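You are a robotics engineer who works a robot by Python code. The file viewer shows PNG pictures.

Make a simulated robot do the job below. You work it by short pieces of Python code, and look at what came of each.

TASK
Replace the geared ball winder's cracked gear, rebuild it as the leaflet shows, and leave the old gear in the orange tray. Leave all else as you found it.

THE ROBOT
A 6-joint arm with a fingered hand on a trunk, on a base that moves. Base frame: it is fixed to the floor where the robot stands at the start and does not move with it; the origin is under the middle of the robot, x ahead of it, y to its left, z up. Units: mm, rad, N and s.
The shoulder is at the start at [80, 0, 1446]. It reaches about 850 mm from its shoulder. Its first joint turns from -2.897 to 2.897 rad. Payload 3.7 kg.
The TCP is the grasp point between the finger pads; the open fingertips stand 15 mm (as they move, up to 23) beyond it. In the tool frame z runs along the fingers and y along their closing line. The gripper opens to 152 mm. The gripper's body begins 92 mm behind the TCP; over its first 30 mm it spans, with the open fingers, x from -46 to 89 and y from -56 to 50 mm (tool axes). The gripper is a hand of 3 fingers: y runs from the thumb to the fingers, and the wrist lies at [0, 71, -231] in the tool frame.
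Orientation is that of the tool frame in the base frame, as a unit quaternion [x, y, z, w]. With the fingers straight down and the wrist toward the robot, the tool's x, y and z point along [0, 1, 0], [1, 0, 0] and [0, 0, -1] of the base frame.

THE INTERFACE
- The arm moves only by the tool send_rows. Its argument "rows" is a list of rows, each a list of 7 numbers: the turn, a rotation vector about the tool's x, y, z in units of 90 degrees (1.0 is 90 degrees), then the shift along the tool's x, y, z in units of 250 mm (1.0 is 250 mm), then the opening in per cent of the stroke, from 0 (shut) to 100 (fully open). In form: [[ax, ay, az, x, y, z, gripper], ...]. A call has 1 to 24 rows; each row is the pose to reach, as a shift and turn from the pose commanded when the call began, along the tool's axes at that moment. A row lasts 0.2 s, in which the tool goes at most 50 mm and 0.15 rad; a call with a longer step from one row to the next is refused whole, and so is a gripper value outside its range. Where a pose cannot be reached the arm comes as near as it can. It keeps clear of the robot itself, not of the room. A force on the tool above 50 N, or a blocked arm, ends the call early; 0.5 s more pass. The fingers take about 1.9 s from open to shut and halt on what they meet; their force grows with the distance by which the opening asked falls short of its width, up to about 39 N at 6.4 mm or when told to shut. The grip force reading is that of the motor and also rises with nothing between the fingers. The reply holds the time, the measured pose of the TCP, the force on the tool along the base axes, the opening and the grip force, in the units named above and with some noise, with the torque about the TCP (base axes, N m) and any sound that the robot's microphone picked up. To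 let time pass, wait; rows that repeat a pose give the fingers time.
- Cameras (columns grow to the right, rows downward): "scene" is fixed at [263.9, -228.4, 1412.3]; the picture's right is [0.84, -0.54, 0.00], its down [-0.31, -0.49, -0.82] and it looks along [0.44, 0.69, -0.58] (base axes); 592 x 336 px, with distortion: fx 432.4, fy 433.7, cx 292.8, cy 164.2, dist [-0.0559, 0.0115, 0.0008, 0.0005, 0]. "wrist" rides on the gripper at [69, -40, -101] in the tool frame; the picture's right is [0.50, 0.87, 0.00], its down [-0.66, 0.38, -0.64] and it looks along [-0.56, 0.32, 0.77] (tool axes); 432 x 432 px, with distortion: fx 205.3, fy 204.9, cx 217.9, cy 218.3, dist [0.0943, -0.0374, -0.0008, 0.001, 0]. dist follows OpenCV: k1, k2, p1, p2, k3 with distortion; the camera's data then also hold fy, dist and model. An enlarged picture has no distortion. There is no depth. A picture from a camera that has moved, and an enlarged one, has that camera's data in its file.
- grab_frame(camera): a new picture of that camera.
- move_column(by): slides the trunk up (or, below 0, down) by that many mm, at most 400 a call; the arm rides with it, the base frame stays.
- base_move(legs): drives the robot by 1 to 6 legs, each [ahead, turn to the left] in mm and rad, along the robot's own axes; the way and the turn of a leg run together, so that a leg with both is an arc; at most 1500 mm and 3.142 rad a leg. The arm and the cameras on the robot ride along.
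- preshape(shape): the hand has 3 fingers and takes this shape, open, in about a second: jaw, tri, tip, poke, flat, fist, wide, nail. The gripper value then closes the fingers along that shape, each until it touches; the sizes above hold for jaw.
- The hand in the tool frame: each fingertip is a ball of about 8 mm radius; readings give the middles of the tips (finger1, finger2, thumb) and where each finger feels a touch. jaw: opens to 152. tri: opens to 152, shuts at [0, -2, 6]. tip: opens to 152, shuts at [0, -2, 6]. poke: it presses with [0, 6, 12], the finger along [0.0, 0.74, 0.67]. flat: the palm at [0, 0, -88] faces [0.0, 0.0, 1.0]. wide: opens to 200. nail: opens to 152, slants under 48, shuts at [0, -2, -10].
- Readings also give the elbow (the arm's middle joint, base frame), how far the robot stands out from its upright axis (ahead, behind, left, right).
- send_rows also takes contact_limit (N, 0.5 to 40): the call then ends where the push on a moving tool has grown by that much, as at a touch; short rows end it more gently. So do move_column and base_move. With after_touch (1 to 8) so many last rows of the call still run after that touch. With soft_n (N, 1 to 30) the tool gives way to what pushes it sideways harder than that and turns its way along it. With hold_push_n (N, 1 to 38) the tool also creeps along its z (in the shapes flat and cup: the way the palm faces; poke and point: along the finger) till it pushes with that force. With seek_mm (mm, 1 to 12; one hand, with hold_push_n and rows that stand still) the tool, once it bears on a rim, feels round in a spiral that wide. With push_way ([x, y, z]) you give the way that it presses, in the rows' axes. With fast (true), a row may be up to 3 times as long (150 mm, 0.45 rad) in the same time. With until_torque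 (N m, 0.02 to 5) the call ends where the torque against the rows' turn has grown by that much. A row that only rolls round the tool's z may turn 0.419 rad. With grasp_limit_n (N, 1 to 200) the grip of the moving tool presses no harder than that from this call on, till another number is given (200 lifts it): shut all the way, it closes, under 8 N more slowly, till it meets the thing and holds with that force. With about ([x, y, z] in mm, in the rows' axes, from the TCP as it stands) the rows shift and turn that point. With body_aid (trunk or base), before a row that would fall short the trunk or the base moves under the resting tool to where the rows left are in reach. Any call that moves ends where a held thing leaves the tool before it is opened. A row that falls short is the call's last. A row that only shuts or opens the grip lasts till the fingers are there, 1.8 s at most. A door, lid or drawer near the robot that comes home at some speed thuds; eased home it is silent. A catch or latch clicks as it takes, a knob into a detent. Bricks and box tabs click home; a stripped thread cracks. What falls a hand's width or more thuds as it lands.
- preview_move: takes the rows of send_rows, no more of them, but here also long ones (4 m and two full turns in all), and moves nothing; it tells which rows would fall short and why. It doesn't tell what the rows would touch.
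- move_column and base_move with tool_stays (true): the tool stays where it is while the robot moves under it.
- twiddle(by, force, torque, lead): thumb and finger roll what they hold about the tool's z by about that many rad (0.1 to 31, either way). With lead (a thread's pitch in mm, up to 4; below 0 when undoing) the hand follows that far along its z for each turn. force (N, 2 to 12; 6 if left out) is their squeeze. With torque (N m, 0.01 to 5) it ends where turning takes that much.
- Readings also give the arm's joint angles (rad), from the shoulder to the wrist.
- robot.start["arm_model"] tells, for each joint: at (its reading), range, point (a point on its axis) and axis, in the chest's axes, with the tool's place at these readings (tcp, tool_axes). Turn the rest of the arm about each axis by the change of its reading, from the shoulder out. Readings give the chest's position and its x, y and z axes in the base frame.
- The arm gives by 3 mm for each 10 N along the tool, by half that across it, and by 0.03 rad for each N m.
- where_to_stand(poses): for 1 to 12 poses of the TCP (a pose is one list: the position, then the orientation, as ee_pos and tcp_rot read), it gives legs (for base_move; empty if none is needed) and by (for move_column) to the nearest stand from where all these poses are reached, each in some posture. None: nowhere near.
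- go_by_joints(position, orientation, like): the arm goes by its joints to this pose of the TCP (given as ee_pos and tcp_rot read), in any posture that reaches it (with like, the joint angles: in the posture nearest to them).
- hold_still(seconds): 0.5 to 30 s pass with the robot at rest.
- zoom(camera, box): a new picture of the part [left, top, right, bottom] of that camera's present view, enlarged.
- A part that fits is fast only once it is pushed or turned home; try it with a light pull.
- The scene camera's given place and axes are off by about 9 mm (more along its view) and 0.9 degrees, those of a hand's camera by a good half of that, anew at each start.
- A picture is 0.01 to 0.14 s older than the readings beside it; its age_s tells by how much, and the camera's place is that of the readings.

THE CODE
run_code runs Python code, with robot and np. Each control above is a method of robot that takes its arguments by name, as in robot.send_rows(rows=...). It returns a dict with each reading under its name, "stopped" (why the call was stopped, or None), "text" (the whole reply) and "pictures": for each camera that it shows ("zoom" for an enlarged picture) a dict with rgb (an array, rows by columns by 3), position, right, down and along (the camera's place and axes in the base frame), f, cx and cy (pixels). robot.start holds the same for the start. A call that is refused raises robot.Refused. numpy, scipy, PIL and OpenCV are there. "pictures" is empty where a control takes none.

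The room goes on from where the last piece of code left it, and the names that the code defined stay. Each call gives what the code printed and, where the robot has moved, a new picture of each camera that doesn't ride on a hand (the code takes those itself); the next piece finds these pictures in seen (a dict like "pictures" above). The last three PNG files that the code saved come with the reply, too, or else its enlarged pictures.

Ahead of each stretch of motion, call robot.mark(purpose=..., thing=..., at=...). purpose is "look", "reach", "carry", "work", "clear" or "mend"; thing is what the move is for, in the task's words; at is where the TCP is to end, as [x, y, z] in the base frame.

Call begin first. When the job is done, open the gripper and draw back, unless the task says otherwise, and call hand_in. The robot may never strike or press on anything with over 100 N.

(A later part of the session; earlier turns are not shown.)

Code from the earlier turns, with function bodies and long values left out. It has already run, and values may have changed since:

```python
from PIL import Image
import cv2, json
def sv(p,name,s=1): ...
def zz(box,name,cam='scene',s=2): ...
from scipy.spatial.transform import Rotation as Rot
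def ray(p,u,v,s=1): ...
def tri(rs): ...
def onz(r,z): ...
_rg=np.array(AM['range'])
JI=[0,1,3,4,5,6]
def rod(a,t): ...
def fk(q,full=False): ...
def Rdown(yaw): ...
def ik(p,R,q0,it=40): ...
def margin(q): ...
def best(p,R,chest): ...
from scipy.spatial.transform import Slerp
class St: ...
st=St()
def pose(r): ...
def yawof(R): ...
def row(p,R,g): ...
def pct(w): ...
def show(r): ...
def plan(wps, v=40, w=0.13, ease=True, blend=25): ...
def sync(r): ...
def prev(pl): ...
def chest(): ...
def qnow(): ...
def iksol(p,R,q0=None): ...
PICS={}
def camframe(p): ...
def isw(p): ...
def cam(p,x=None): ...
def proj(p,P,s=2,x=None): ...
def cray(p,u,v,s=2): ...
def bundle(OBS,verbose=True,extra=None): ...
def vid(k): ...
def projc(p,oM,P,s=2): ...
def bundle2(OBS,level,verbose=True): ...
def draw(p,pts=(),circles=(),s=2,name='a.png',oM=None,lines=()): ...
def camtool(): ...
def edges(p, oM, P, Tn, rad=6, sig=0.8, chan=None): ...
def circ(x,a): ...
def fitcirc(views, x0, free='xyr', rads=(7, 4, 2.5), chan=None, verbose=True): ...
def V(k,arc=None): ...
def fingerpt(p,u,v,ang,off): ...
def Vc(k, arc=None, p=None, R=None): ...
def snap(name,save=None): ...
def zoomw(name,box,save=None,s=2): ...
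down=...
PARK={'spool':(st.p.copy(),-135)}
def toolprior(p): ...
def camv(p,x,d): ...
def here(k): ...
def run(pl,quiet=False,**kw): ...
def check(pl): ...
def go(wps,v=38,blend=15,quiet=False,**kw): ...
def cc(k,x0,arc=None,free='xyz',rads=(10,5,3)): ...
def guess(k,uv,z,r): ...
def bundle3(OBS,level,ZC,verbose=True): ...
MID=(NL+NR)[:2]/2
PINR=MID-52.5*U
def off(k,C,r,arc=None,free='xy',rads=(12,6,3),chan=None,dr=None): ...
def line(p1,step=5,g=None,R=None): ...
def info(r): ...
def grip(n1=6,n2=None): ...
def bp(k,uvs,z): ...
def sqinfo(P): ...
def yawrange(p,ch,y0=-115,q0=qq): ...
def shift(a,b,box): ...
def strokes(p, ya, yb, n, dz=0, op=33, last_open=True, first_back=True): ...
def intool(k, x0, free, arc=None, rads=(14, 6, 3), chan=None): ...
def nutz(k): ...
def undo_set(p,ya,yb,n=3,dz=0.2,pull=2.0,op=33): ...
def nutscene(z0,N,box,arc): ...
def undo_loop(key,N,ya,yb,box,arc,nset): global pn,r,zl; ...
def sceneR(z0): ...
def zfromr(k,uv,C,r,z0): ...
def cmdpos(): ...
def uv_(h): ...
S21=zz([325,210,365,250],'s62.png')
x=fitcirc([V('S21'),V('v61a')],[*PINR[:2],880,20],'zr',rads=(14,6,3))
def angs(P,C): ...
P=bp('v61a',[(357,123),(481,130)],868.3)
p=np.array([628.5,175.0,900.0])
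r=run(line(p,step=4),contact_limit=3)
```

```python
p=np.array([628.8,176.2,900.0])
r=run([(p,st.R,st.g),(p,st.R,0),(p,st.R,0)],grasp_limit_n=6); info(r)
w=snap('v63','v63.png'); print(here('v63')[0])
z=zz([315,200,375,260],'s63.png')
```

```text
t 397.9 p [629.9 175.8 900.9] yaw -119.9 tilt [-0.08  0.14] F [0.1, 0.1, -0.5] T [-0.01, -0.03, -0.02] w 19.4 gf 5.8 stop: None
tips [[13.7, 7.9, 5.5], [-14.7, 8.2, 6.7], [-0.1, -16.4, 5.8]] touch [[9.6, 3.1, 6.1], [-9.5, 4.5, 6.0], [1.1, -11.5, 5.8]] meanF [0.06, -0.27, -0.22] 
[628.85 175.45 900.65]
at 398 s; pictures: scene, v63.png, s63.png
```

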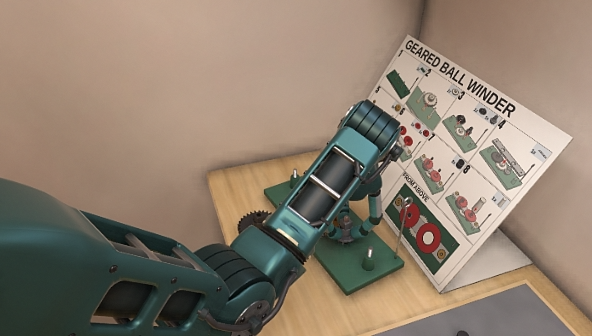

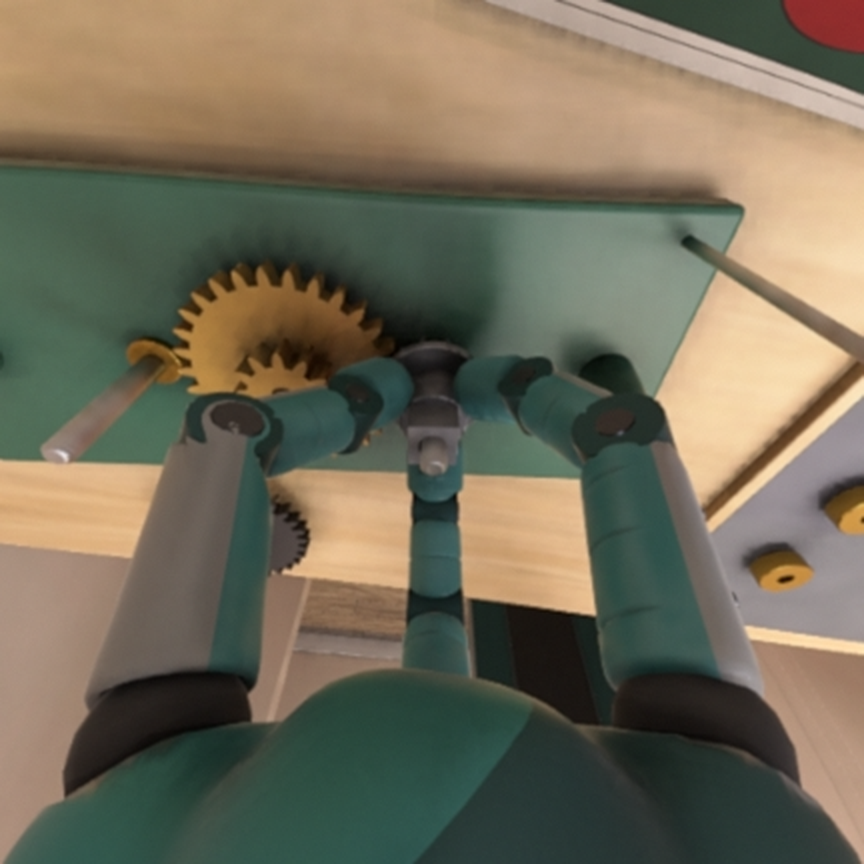

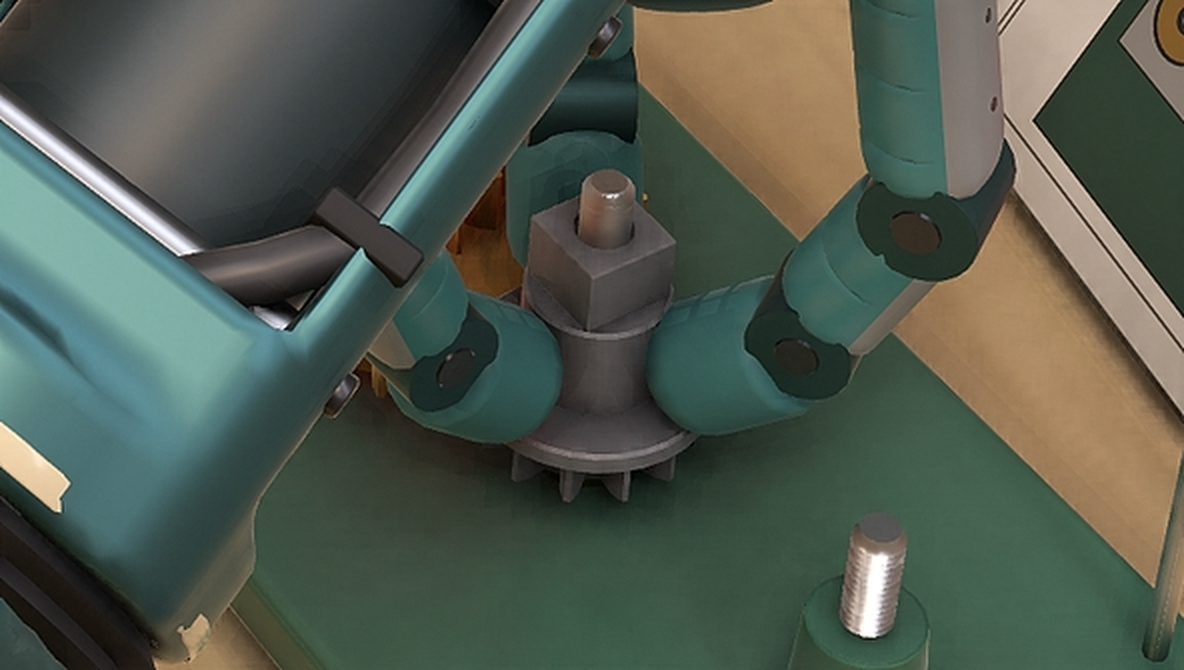

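```python
robot.mark(purpose='carry',thing='grey pinion',at=[520,180,879])
r=run([(st.p,st.R,0)],grasp_limit_n=10,quiet=True)
r=run(line([628.7,176.0,960],step=6),contact_limit=8); info(r)
w=snap('v64','v64.png'); print(here('v64')[0])
z=zz([310,180,390,260],'s64.png')
```

```text
t 401.1 p [628.3 176.1 959.2] yaw -119.9 tilt [-0.08  0.14] F [0.6, 0.3, -0.2] T [-0.03, 0.01, 0.0] w 18.4 gf 9.9 stop: None
tips [[13.7, 7.9, 5.5], [-14.8, 7.8, 6.4], [-0.1, -16.4, 5.8]] touch [[9.2, 4.9, 6.3], [-9.4, 4.9, 5.8], [0.0, -11.0, 6.0]] meanF None 
[628.27 176.29 960.13]
at 401 s; pictures: scene, v64.png, s64.png
```

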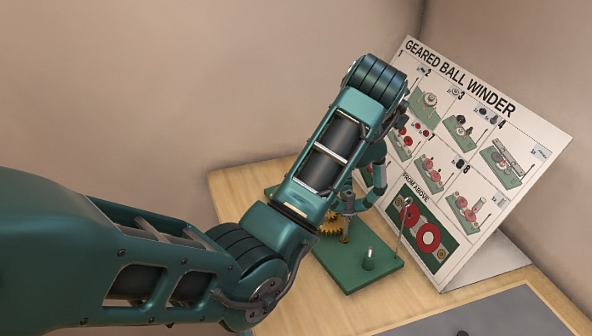

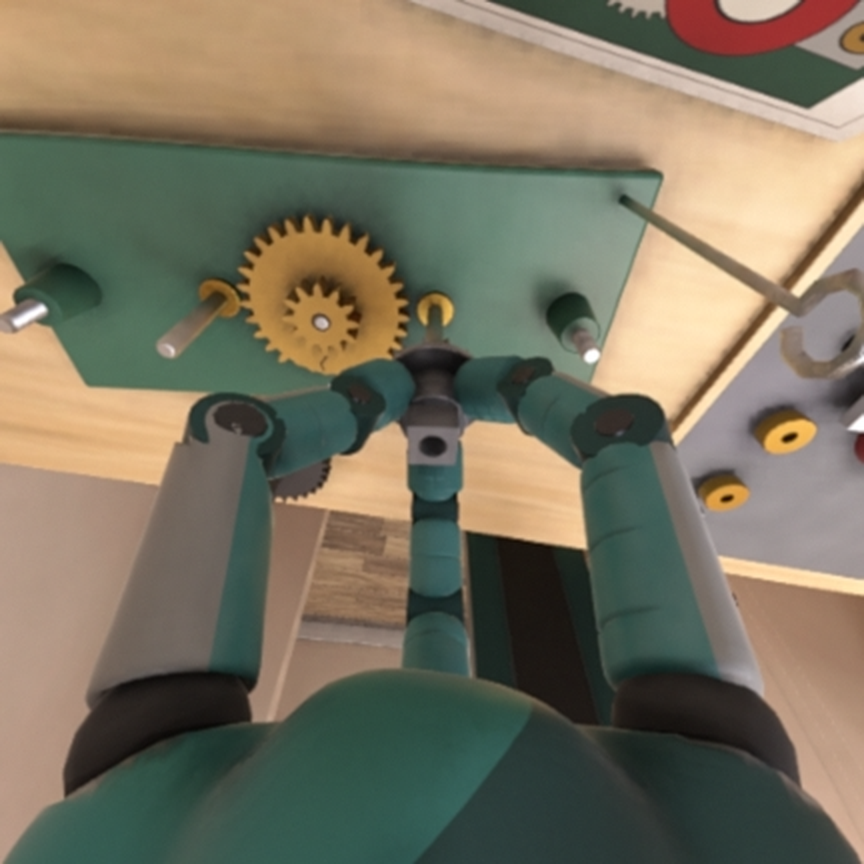

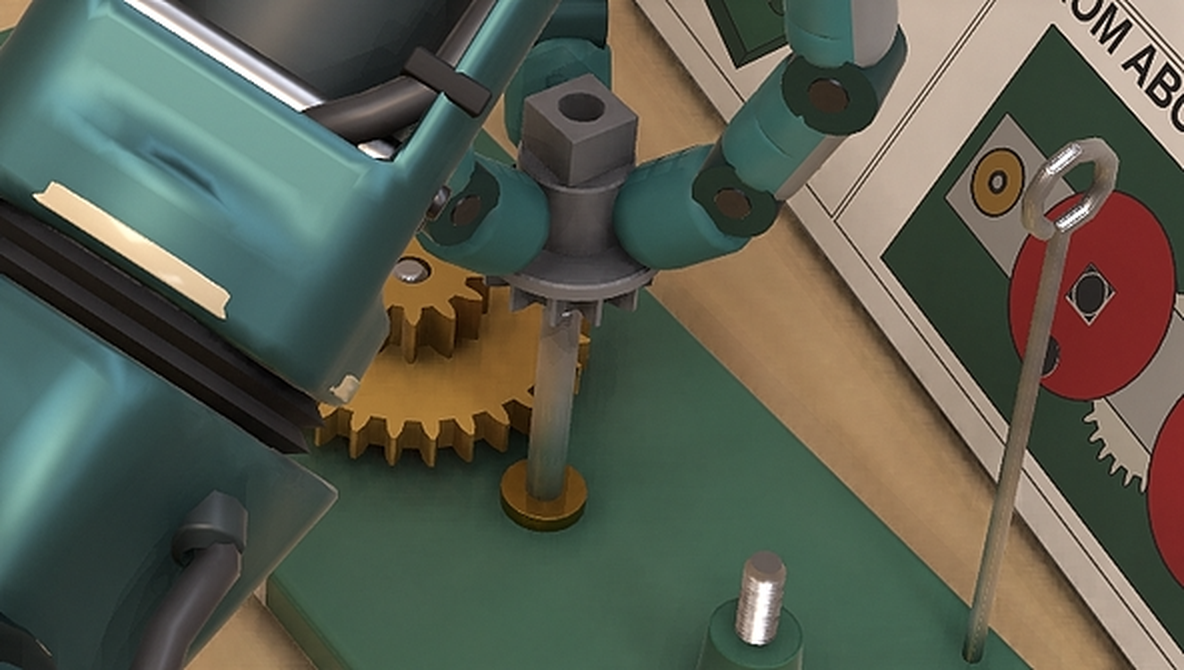

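```python
r=go([([600,178,964],None,None),([530,184,930],None,None),([520,185,888],None,None)],v=30,blend=10); info(r)
r=down(874,step=2,limit=2); info(r); print(st.p)
w=snap('v65','v65.png'); print(here('v65')[0])
z=zz([250,200,350,300],'s65.png')
```

```text
t 403.0 p [518.4 184.2 886.7] yaw -119.9 tilt [-0.11  0.03] F [0.9, 0.3, 0.4] T [-0.02, -0.03, 0.04] w 18.4 gf 10.2 stop: None
tips [[13.7, 7.9, 5.5], [-14.8, 7.8, 6.4], [-0.1, -16.4, 5.8]] touch [[9.9, 5.0, 6.2], [-10.2, 5.2, 6.0], [0.6, -11.0, 5.7]] meanF None 
t 404.9 p [519.2 183.6 878.8] yaw -119.9 tilt [-0.08  0.14] F [1.0, 0.6, 0.5] T [0.0, -0.01, 0.03] w 18.4 gf 10.2 stop: stopped in row 7: the force on the tool changed by as much as was asked; the commanded pose now lies on the row's line, as far along as the tool got
tips [[13.7, 7.9, 5.5], [-14.8, 7.8, 6.4], [-0.1, -16.4, 5.8]] touch [[9.9, 4.9, 6.0], [-10.2, 5.7, 5.3], [0.2, -11.8, 6.2]] meanF None 
[520.  185.  878.8]
[519.68 184.58 878.88]
at 405 s; pictures: scene, v65.png, s65.png
```

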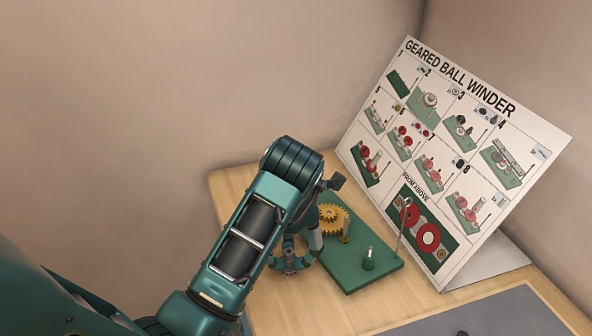

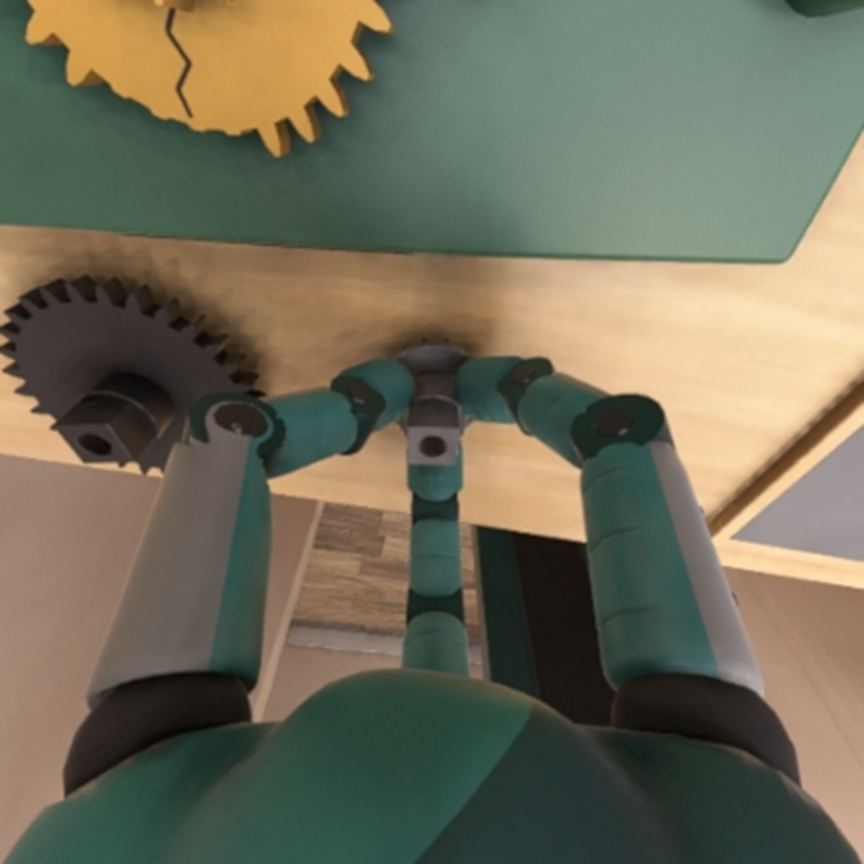

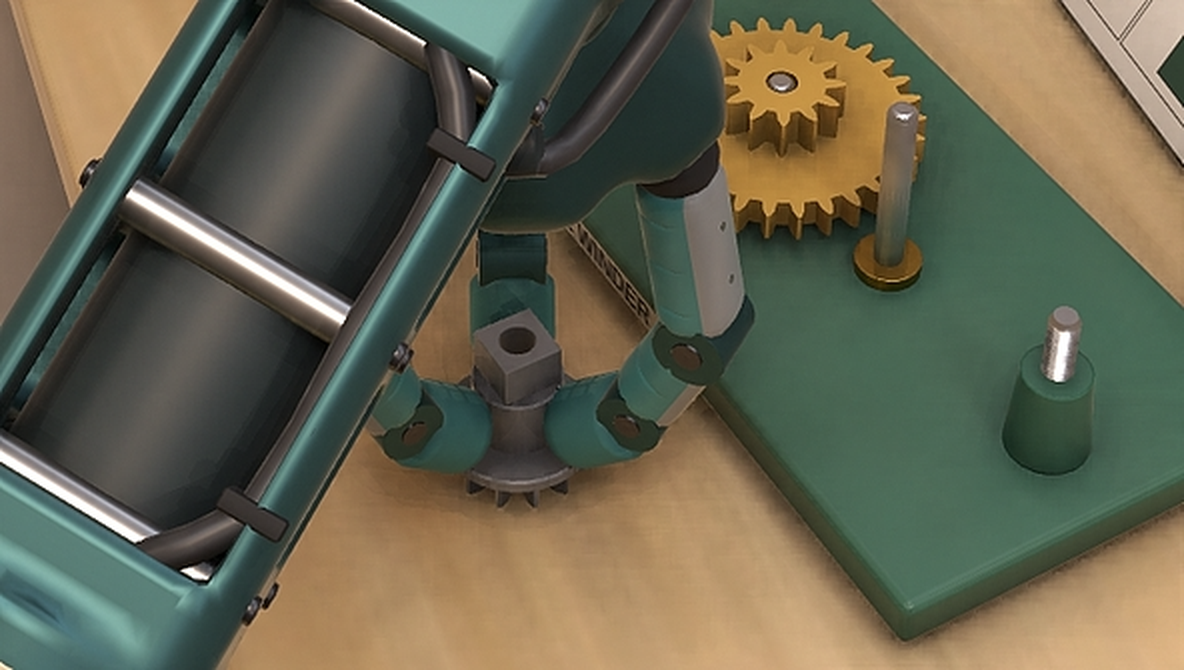

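```python
ks=[k for k in PICS if isw(PICS[k]) and (k.startswith('m') or k.startswith('w') or k.startswith('l'))]
print(list(PICS.keys()))
def orange(im):
    h=cv2.cvtColor(im,cv2.COLOR_RGB2HSV); return ((h[...,0]>5)&(h[...,0]<16)&(h[...,1]>170)&(h[...,2]>150)).sum()
sc=sorted([(orange(PICS[k]['rgb']),k) for k in PICS],reverse=True)[:14]
for s,k in sc: print(k,s,np.round(PICS[k]['position']),'dist' in PICS[k])
```

```text
['v1', 'v1a', 'v1b', 'v2', 'v2a', 'v2b', 'v2c', 'v3', 'v3a', 'v3b', 'v3c', 'W1', 'W2', 'S1', 'S2', 'v3d', 'v4', 'v4a', 'v4b', 'v4c', 'v5b', 'v5', 'v6b', 'v6', 'm1', 'm2', 'm2a', 'S3', 'S4', 'm2b', 'm3b', 'v7', 'v7a', 'v7b', 'v7c', 'v8a', 'v9a', 'v9', 'v10a', 'v10', 'v10b', 'v10c', 'v11a', 'v11', 'v12a', 'v12', 'v12b', 'v12c', 'v13a', 'v13', 'v14a', 'v15a', 'v15', 'm4a', 'm4', 'm5a', 'v16a', 'v16', 'v17a', 'v17', 'v18a', 'v18', 'm6a', 'v19a', 'v19', 'v20a', 'v21a', 'v22a', 'v23a', 'S5', 'm7a', 'm7', 'm8a', 'm8', 'S6', 'S7', 'v24a', 'v24', 'v25a', 'v26a', 'm9a', 'm9', 'm10a', 'S8', 'v27a', 'v27', 'v28a', 'S9', 'v29a', 'S10', 'v30a', 'S11', 'v31a', 'v32a', 'S12', 'v33a', 'v34a', 'S13', 'n0', 'n1', 'Sx', 'S14', 'm11a', 'm11', 'm12a', 'v35a', 'v35', 'v36a', 'v36', 'v37', 'm13a', 'm13', 'S15', 'S16', 'S17', 'm14a', 'v38a', 'v38', 'v38b', 'v38c', 'v39a', 'v40a', 'v41a', 'v42a', 'v43a', 'v44a', 'v45a', 'v46a', 'v46', 'S18', 'v47a', 'v48a', 'v49a', 'v50a', 'v50', 'v51a', 'v51', 'm15', 'm15a', 'm15b', 'm16', 'm16a', 'm16b', 'S19', 'S20', 'm17', 'm17a', 'm17b', 'm18', 'm18a', 'm18b', 'v52a', 'v52', 'v52b', 'v53', 'v54', 'v55', 'v56', 'v57', 'v58', 'v59', 'v60', 'v61', 'S21', 'v61a', 'v62', 'v63', 'v64', 'v65']
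W2 1410 [ 366.  510. 1191.] False
v1 1031 [ 619.  180. 1240.] True
v3d 932 [ 690.  183. 1171.] False
v2 643 [ 692.  181. 1239.] True
v3 182 [ 690.  183. 1171.] True
v16 149 [ 685.  342. 1049.] True
v18 115 [ 686.  341. 1048.] True
v17 55 [ 685.  342. 1027.] True
v58 19 [ 602.  290. 1000.] True
S1 5 [ 264. -228. 1412.] False
n1 1 [ 691.  407. 1017.] False
m4 1 [727. -86. 973.] True
W1 1 [ 366.  510. 1191.] False
v9a 0 [ 707.  176. 1024.] False
at 405 s; pictures: none, as the robot has not moved
```

```python
ks=['m1','m2','m7','m8','m9','m15','m16','m18','v3']
im=np.vstack([np.hstack([PICS[k]['rgb'] for k in ks[i:i+3]]) for i in (0,3,6)])
Image.fromarray(im).save('a.png')
for k in ks: print(k,here(k)[0],yawof(here(k)[1]))
```

```text
m1 [ 671.78 -169.3   932.34] -134.50436193962705
m2 [ 671.85 -168.9   919.86] -134.98761769377884
m7 [ 545.74 -234.85  882.43] -145.03605895190066
m8 [ 545.49 -234.62  882.22] -145.03432084671323
m9 [ 547.78 -128.44  873.83] -139.79075561845394
m15 [ 576.83 -200.62  884.41] -125.73419361177181
m16 [ 576.55 -200.95  879.37] -125.88556082317798
m18 [ 575.7  -200.01  877.93] -125.81855429497978
v3 [ 609.64  181.02 1070.16] -119.77118271134682
at 405 s; pictures: a.png
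```

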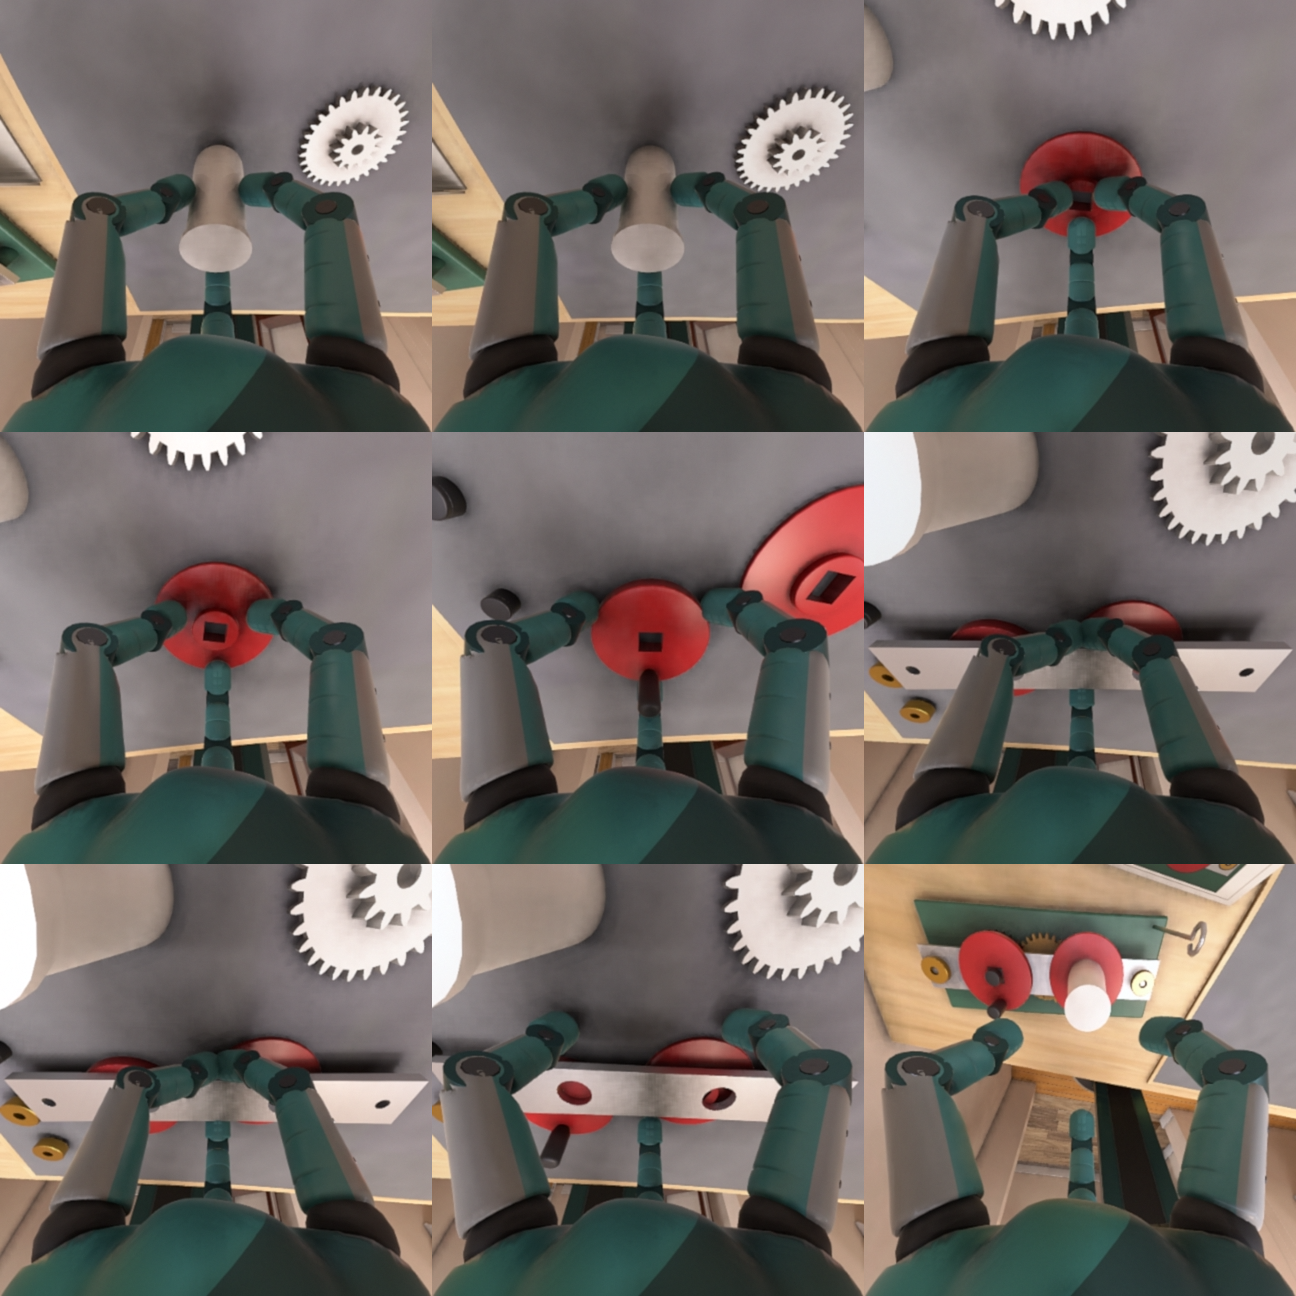

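```python
print(robot.start['pictures'].keys())
sv(robot.start['pictures']['wrist'],'a.png',2); sv(PICS['W1'],'b.png',2); sv(PICS['W2'],'c.png',2)
print(robot.start['pictures']['wrist']['position'],robot.start['pictures']['wrist']['along'])
```

```text
dict_keys(['scene', 'wrist'])
[ 366.1  510.1 1190.9] [ 0.32 -0.56 -0.77]
at 405 s; pictures: a.png, b.png, c.png
```

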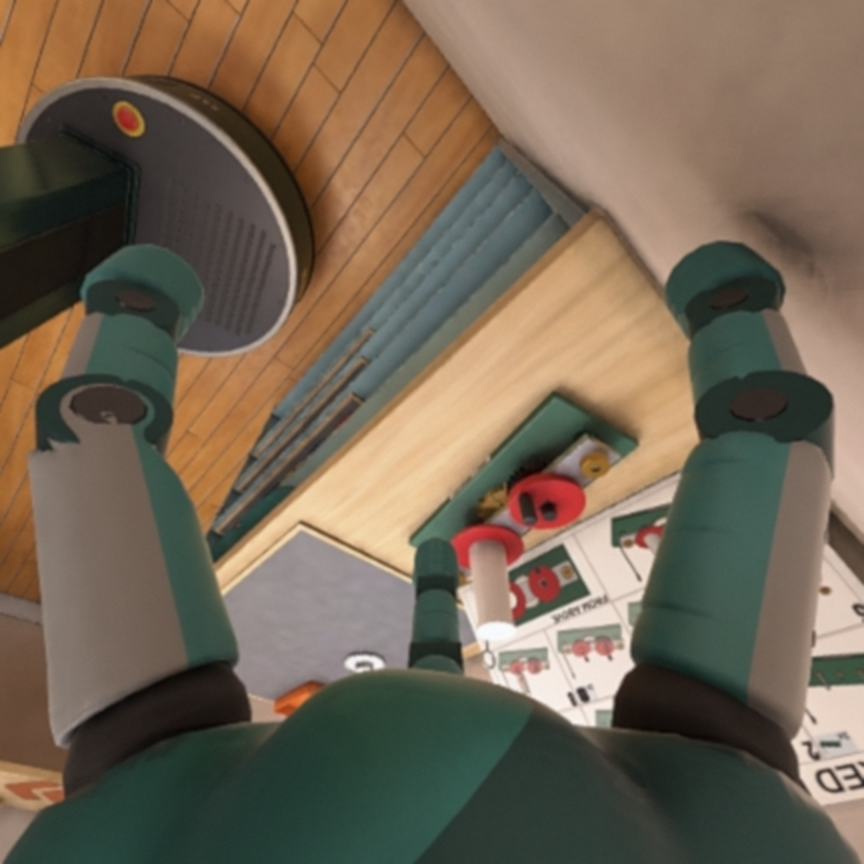

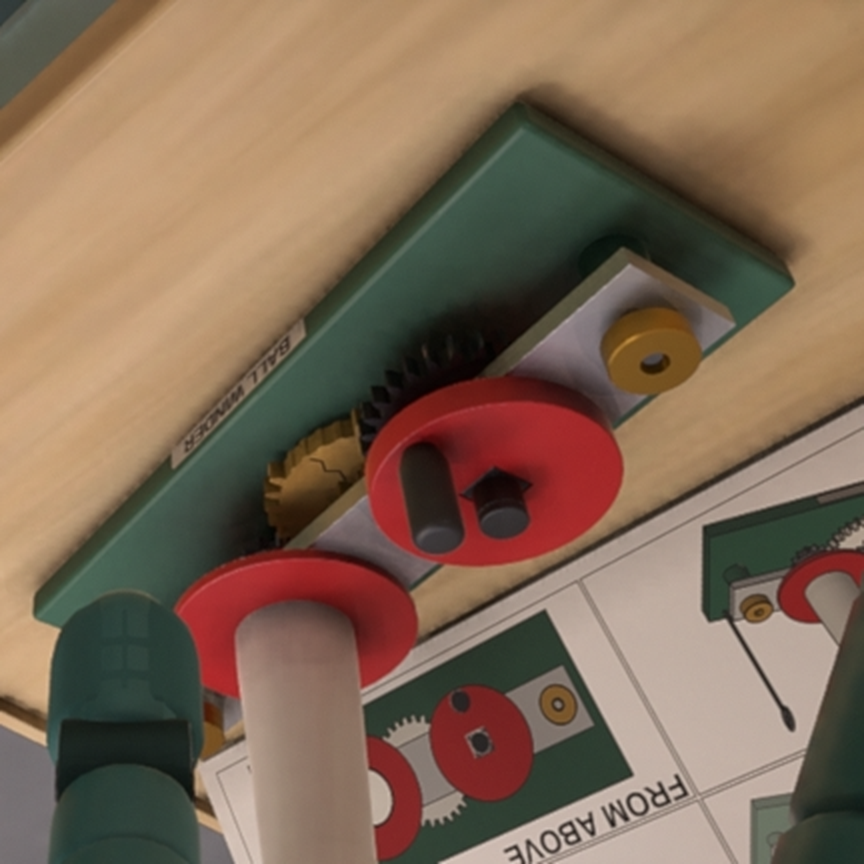

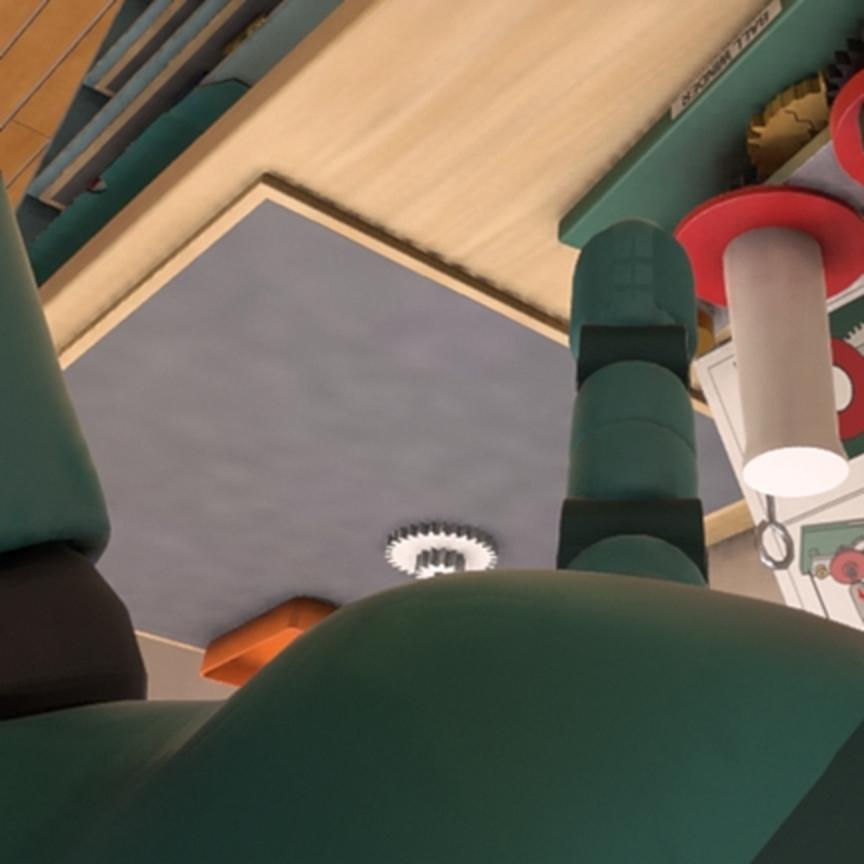

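```python
print('bottom',bp('W2',[(299,598),(207,648),(335,606)],855.7))
for z in (875,885,895): print(z,bp('W2',[(303,629),(201,673),(240,686)],z))
print(bp('W2',[(441,550)],863.5))
print(st.last['joints'] if 'joints' in st.last else st.last.keys())
print(st.last['text'][:1500])
```

```text
bottom [[ 606.3  -421.56  855.7 ]
 [ 574.91 -557.66  855.7 ]
 [ 635.52 -422.63  855.7 ]]
875 [[ 614.73 -423.71  875.  ]
 [ 574.46 -553.45  875.  ]
 [ 610.78 -567.13  875.  ]]
885 [[ 607.02 -394.84  885.  ]
 [ 567.99 -520.58  885.  ]
 [ 603.19 -533.84  885.  ]]
895 [[ 599.31 -365.96  895.  ]
 [ 561.51 -487.71  895.  ]
 [ 595.6  -500.56  895.  ]]
[[ 658.94 -270.64  863.5 ]]
dict_keys(['stopped', 'text', 'time', 'ee_pos', 'tcp_rot', 'wrist_force', 'ft_torque', 'grip_width', 'gripper_force', 'shape', 'fingertips', 'touch', 'joint angles', 'elbow', "joints allow a turn about the tool's z of", 'trunk travel left (down, up)', 'robot x, y, heading', 'stands out', 'chest position', 'chest axes', 'stopped in row 7', 'pictures'])
time: 404.9
ee_pos: [519.2, 183.6, 878.8]
tcp_rot: [0.966, -0.258, -0.001, -0.001]
wrist_force: [1.0, 0.6, 0.5]
ft_torque: [0.0, -0.01, 0.03]
grip_width: 18.4
gripper_force: 10.2
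shape: tip
fingertips: [[13.7, 7.9, 5.5], [-14.8, 7.8, 6.4], [-0.1, -16.4, 5.8]]
touch: [[9.9, 4.9, 6.0], [-10.2, 5.7, 5.3], [0.2, -11.8, 6.2]]
joint angles: [-0.353, 0.26, 0.0, 1.913, 0.428, -1.597, 2.587]
elbow: [267.7, 41.4, 989.7]
joints allow a turn about the tool's z of: [0.349, -0.873]
trunk travel left (down, up): [-672.0, 168.0]
robot x, y, heading: [67.6, 0.5, 0.001]
stands out: [560.0, 268.0, 304.0, 304.0]
chest position: [69.5, 0.1, 1310.2]
chest axes: [[1.0, 0.0001, 0.0001], [-0.0001, 1.0, 0.0], [-0.0001, 0.0, 1.0]]
stopped in row 7: the force on the tool changed by as much as was asked; the commanded pose now lies on the row's line, as far along as the tool got
at 405 s; pictures: none, as the robot has not moved
```

```python
print(_rg, JI)
q0=qnow()
def tryreach(p,ch,yaws):
    out=[]
    for y in yaws:
        # walk from the present pose to keep the posture
        q=q0.copy();ok=True
        for t in np.linspace(0,1,9)[1:]:
            pp=np.array([560,100,940])*(1-t)+np.array(p)*t; yy=-120*(1-t)+y*t
            q,ok=ik(pp-ch,Rdown(yy),q)
        out.append((y,bool(ok),round(float(q[3]),2),round(float(margin(q)),2)))
    return out
for cz in (1311,1260,1210):
    ch=np.array([69.5,0,cz])
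    for p in [(660,-525,885),(645,-500,885),(645,-500,930),(672,-288,886)]:
        print(cz,p,tryreach(p,ch,(-160,-175,-190,-205,-220)))
```

```text
[[-2.86  2.86]
 [-1.15  2.16]
 [ 0.    0.  ]
 [ 0.03  2.57]
 [-2.86  2.86]
 [-2.01  0.96]
 [-3.    3.  ]] [0, 1, 3, 4, 5, 6]
1311 (660, -525, 885) [(-160, False, 0.43, 0.4), (-175, False, 0.52, 0.49), (-190, False, 0.03, 0.0), (-205, False, 0.03, 0.0), (-220, False, 0.1, 0.02)]
1311 (645, -500, 885) [(-160, False, 0.03, 0.0), (-175, False, 0.03, 0.0), (-190, False, 0.14, 0.11), (-205, False, 0.43, 0.3), (-220, False, 0.43, 0.0)]
1311 (645, -500, 930) [(-160, False, 0.03, 0.0), (-175, False, 0.13, 0.1), (-190, False, 0.43, 0.4), (-205, False, 0.52, 0.29), (-220, False, 0.14, 0.01)]
1311 (672, -288, 886) [(-160, True, 0.77, 0.74), (-175, True, 0.92, 0.57), (-190, True, 1.0, 0.26), (-205, False, 1.03, 0.0), (-220, False, 0.99, 0.0)]
1260 (660, -525, 885) [(-160, False, 0.55, 0.51), (-175, False, 0.03, 0.0), (-190, False, 0.08, 0.05), (-205, False, 0.17, 0.14), (-220, False, 0.43, 0.0)]
1260 (645, -500, 885) [(-160, False, 0.05, 0.01), (-175, False, 0.17, 0.14), (-190, False, 0.03, 0.0), (-205, False, 0.58, 0.28), (-220, False, 0.03, 0.0)]
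1260 (645, -500, 930) [(-160, False, 0.12, 0.08), (-175, False, 0.43, 0.4), (-190, False, 0.55, 0.51), (-205, False, 0.03, 0.0), (-220, False, 0.03, 0.0)]
1260 (672, -288, 886) [(-160, True, 0.94, 0.59), (-175, True, 1.05, 0.5), (-190, True, 1.13, 0.22), (-205, False, 1.15, 0.0), (-220, False, 1.12, 0.0)]
1210 (660, -525, 885) [(-160, False, 0.03, 0.0), (-175, False, 0.06, 0.02), (-190, False, 0.17, 0.14), (-205, False, 0.43, 0.28), (-220, False, 0.43, 0.0)]
1210 (645, -500, 885) [(-160, False, 0.14, 0.11), (-175, False, 0.43, 0.4), (-190, False, 0.58, 0.54), (-205, False, 0.03, 0.0), (-220, False, 0.03, 0.0)]
1210 (645, -500, 930) [(-160, False, 0.18, 0.14), (-175, False, 0.43, 0.4), (-190, False, 0.03, 0.0), (-205, False, 0.03, 0.0), (-220, False, 0.06, 0.01)]
1210 (672, -288, 886) [(-160, True, 1.03, 0.47), (-175, True, 1.14, 0.44), (-190, True, 1.21, 0.19), (-205, False, 1.23, 0.0), (-220, False, 1.2, 0.0)]
at 405 s; pictures: none, as the robot has not moved
```

```python
am=robot.start['arm_model']; print(json.dumps(am)[:1500])
def maxreach(cz,tilt=0,rel=180,z=885,hd=-40,q3min=0.3):
    ch=np.array([69.5,0,cz]); u=np.array([np.cos(np.radians(hd)),np.sin(np.radians(hd)),0]); ax=np.cross([0,0,1],u)
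    R=Rot.from_rotvec(-np.radians(tilt)*ax).as_matrix()@Rdown(hd-rel)
    q=q0.copy()
    for t in np.linspace(0,1,13)[1:]:
        pp=np.array([560,100,940])*(1-t)+(np.r_[ch[:2],z]+u*600)*t
        RR=Slerp([0,1],Rot.from_matrix([Rdown(-120),R]))(t).as_matrix()
        q,ok=ik(pp-ch,RR,q)
    if not ok: return None
    d=600
    while True:
        q2,ok=ik(np.r_[ch[:2],z]+u*(d+3)-ch,R,q)
        if not ok or q2[3]<q3min or margin(q2)<0.02: break
        d+=3;q=q2
    return d,q.round(2)
for cz in (1311,1220,1130):
    for rel in (130,150,165):
        print(cz,rel,[maxreach(cz,t,rel)[0] if maxreach(cz,t,rel) else None for t in (0,8,15)])
```

```text
{"at": [-0.83671, 1.21353, 0.0, 0.35029, 0.55554, -2.0101, 0.96185], "range": [[-2.86234, 2.86234], [-1.15192, 2.16421], [0.0, 0.0], [0.03491, 2.56563], [-2.86234, 2.86234], [-2.00713, 0.95993], [-3.00197, 3.00197]], "point": [[80.0, -0.3, 98.3], [80.0, -0.2, 0.1], [144.2, 71.0, -35.7], [302.4, 246.3, -86.4], [358.3, 308.3, -122.1], [477.5, 440.4, -123.3], [432.5, 440.4, -176.9]], "axis": [[0.0, 0.0002, -1.0], [0.7425, -0.6699, -0.0001], [0.0, 0.0, 0.0], [0.7425, -0.6699, -0.0001], [0.6699, 0.7425, -0.0068], [0.6284, -0.5718, -0.5274], [-0.6428, 0.0002, -0.766]], "slides": [false, false, false, false, false, false, false], "tcp": [406.8, 440.5, -353.8], "tool_axes": [[0.0, 1.0, 0.0002], [1.0, 0.0, 0.0], [0.0, 0.0002, -1.0]]}
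1311 130 [669, 699, 720]
1311 150 [690, 717, 738]
1311 165 [699, 726, 747]
1220 130 [693, 723, 747]
1220 150 [714, 741, 765]
1220 165 [723, 750, 774]
1130 130 [702, 735, 759]
1130 150 [723, 753, 777]
1130 165 [732, 762, 786]
at 405 s; pictures: none, as the robot has not moved
```

```python
PARK['pinion']=(np.array([520,185,878.5]),-120,np.array([519.6,184.4,878.8]))
robot.mark(purpose='clear',thing='grey pinion',at=[520,185,915])
r=run([(np.array([520,185,878.2]),st.R,pct(30)),(np.array([520,185,880]),st.R,pct(35))],quiet=True); info(r)
w=snap('v66')
robot.mark(purpose='reach',thing='cracked gear',at=[*MID[:2],895])
r=go([([520,185,920],None,None),([560,212,942],None,pct(40)),([MID[0],MID[1],942],None,pct(46)),([MID[0],MID[1],915],None,pct(46))],v=32,blend=10); info(r)
w=snap('v67','v67.png'); print(here('v67')[0])
zoomw('v67a',[160,130,276,246],'v67a.png')
z=zz([280,170,380,260],'s67.png')
```

```text
tips [[22.5, 12.7, 5.8], [-21.2, 12.6, 6.3], [0.7, -26.4, 6.3]] touch None meanF None 
t 408.4 p [631.2 228.6 915.7] yaw -119.9 tilt [-0.22  0.06] F [-0.2, -0.4, 0.5] T [0.03, 0.0, -0.01] w 45.3 gf 0.1 stop: None
tips [[27.1, 16.1, 6.1], [-27.2, 14.9, 5.7], [-0.3, -30.8, 5.9]] touch None meanF None 
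[630.59 229.19 915.78]
at 408 s; pictures: scene, v67.png, v67a.png, s67.png
```

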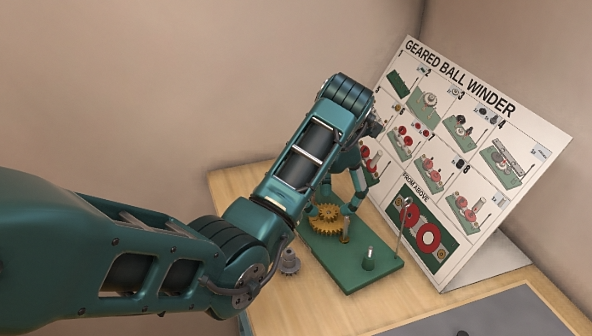

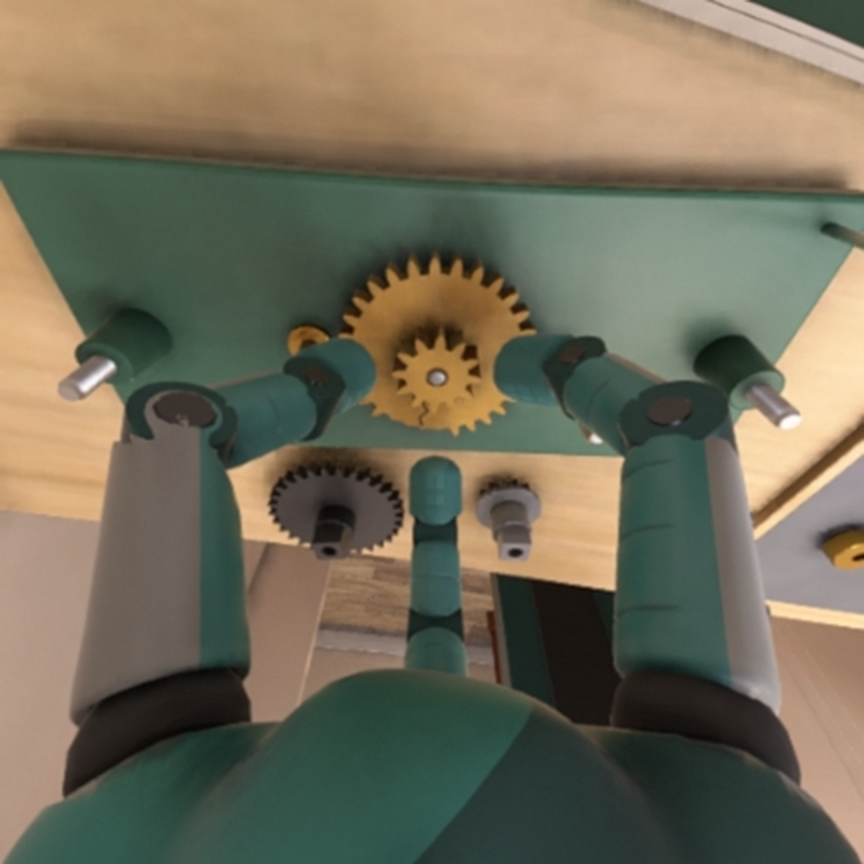

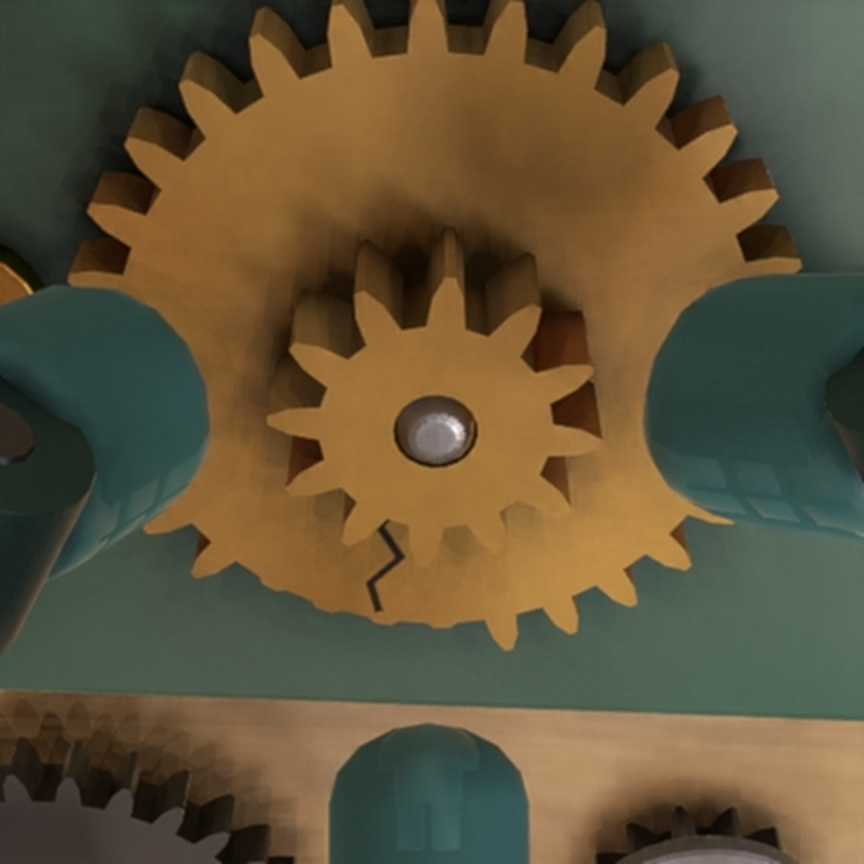

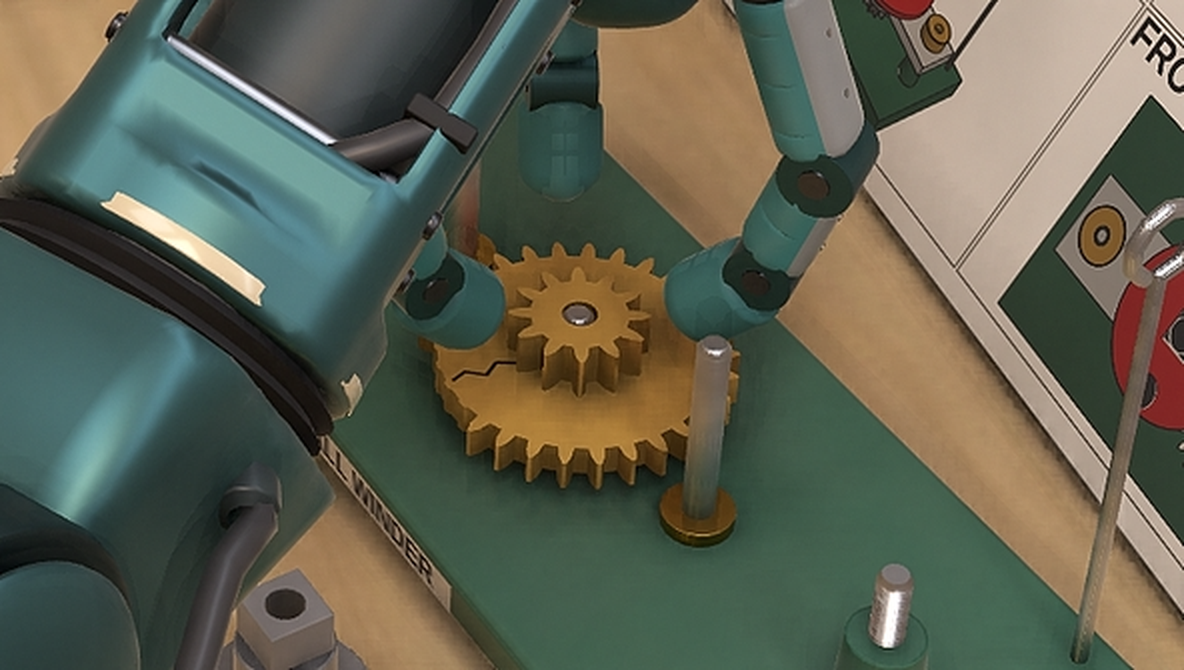

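```python
P=bp('v67a',[(449,278),(533,306),(593,371),(601,435),(566,498),(499,550),(424,567),(345,542),(288,490),(269,420),(292,350),(357,292)],887.5)
c=P.mean(0); print(c,angs(P,c), here('v67a')[0])
r=run(line([630.8,228.2,900],step=8),quiet=True)
r=down(894.0,step=3,limit=2.5); info(r)
print(st.p)
r=run([(st.p,st.R,0)]*2,grasp_limit_n=6); info(r)
w=snap('v68','v68.png'); print(here('v68')[0])
z=zz([295,185,355,245],'s68.png')
```

```text
[632.17 228.75 887.5 ] (array([  -4.8,  -34.5,  -66.8,  -92.2, -121.2, -155.4,  176.1,  145.4,  115.4,   85.9,   56.8,   25.7]), array([17. , 17. , 17.3, 17.2, 16.4, 16.9, 17.7, 17.3, 17.3, 17. , 16.9, 17.2])) [630.59 229.19 915.78]
t 410.2 p [630.4 227.7 894.7] yaw -119.9 tilt [-0.08  0.14] F [0.6, -0.6, -0.4] T [-0.01, 0.01, -0.02] w 45.3 gf 0.0 stop: None
tips [[27.1, 16.1, 6.1], [-27.2, 14.9, 5.7], [-0.3, -30.8, 5.9]] touch None meanF None 
[630.8 228.2 894. ]
t 411.5 p [630.4 227.7 894.6] yaw -119.9 tilt [-0.08  0.14] F [0.6, -0.1, -0.6] T [0.01, 0.02, 0.03] w 31.2 gf 3.9 stop: None
tips [[20.3, 10.4, 4.3], [-18.6, 11.4, 5.8], [-0.7, -22.6, 6.0]] touch [[13.8, 9.8, 5.7], [-15.3, 7.4, 6.1], [-0.7, -17.3, 5.8]] meanF [0.25, 0.01, 0.03] 
[629.77 227.97 894.47]
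at 412 s; pictures: scene, v68.png, s68.png
```

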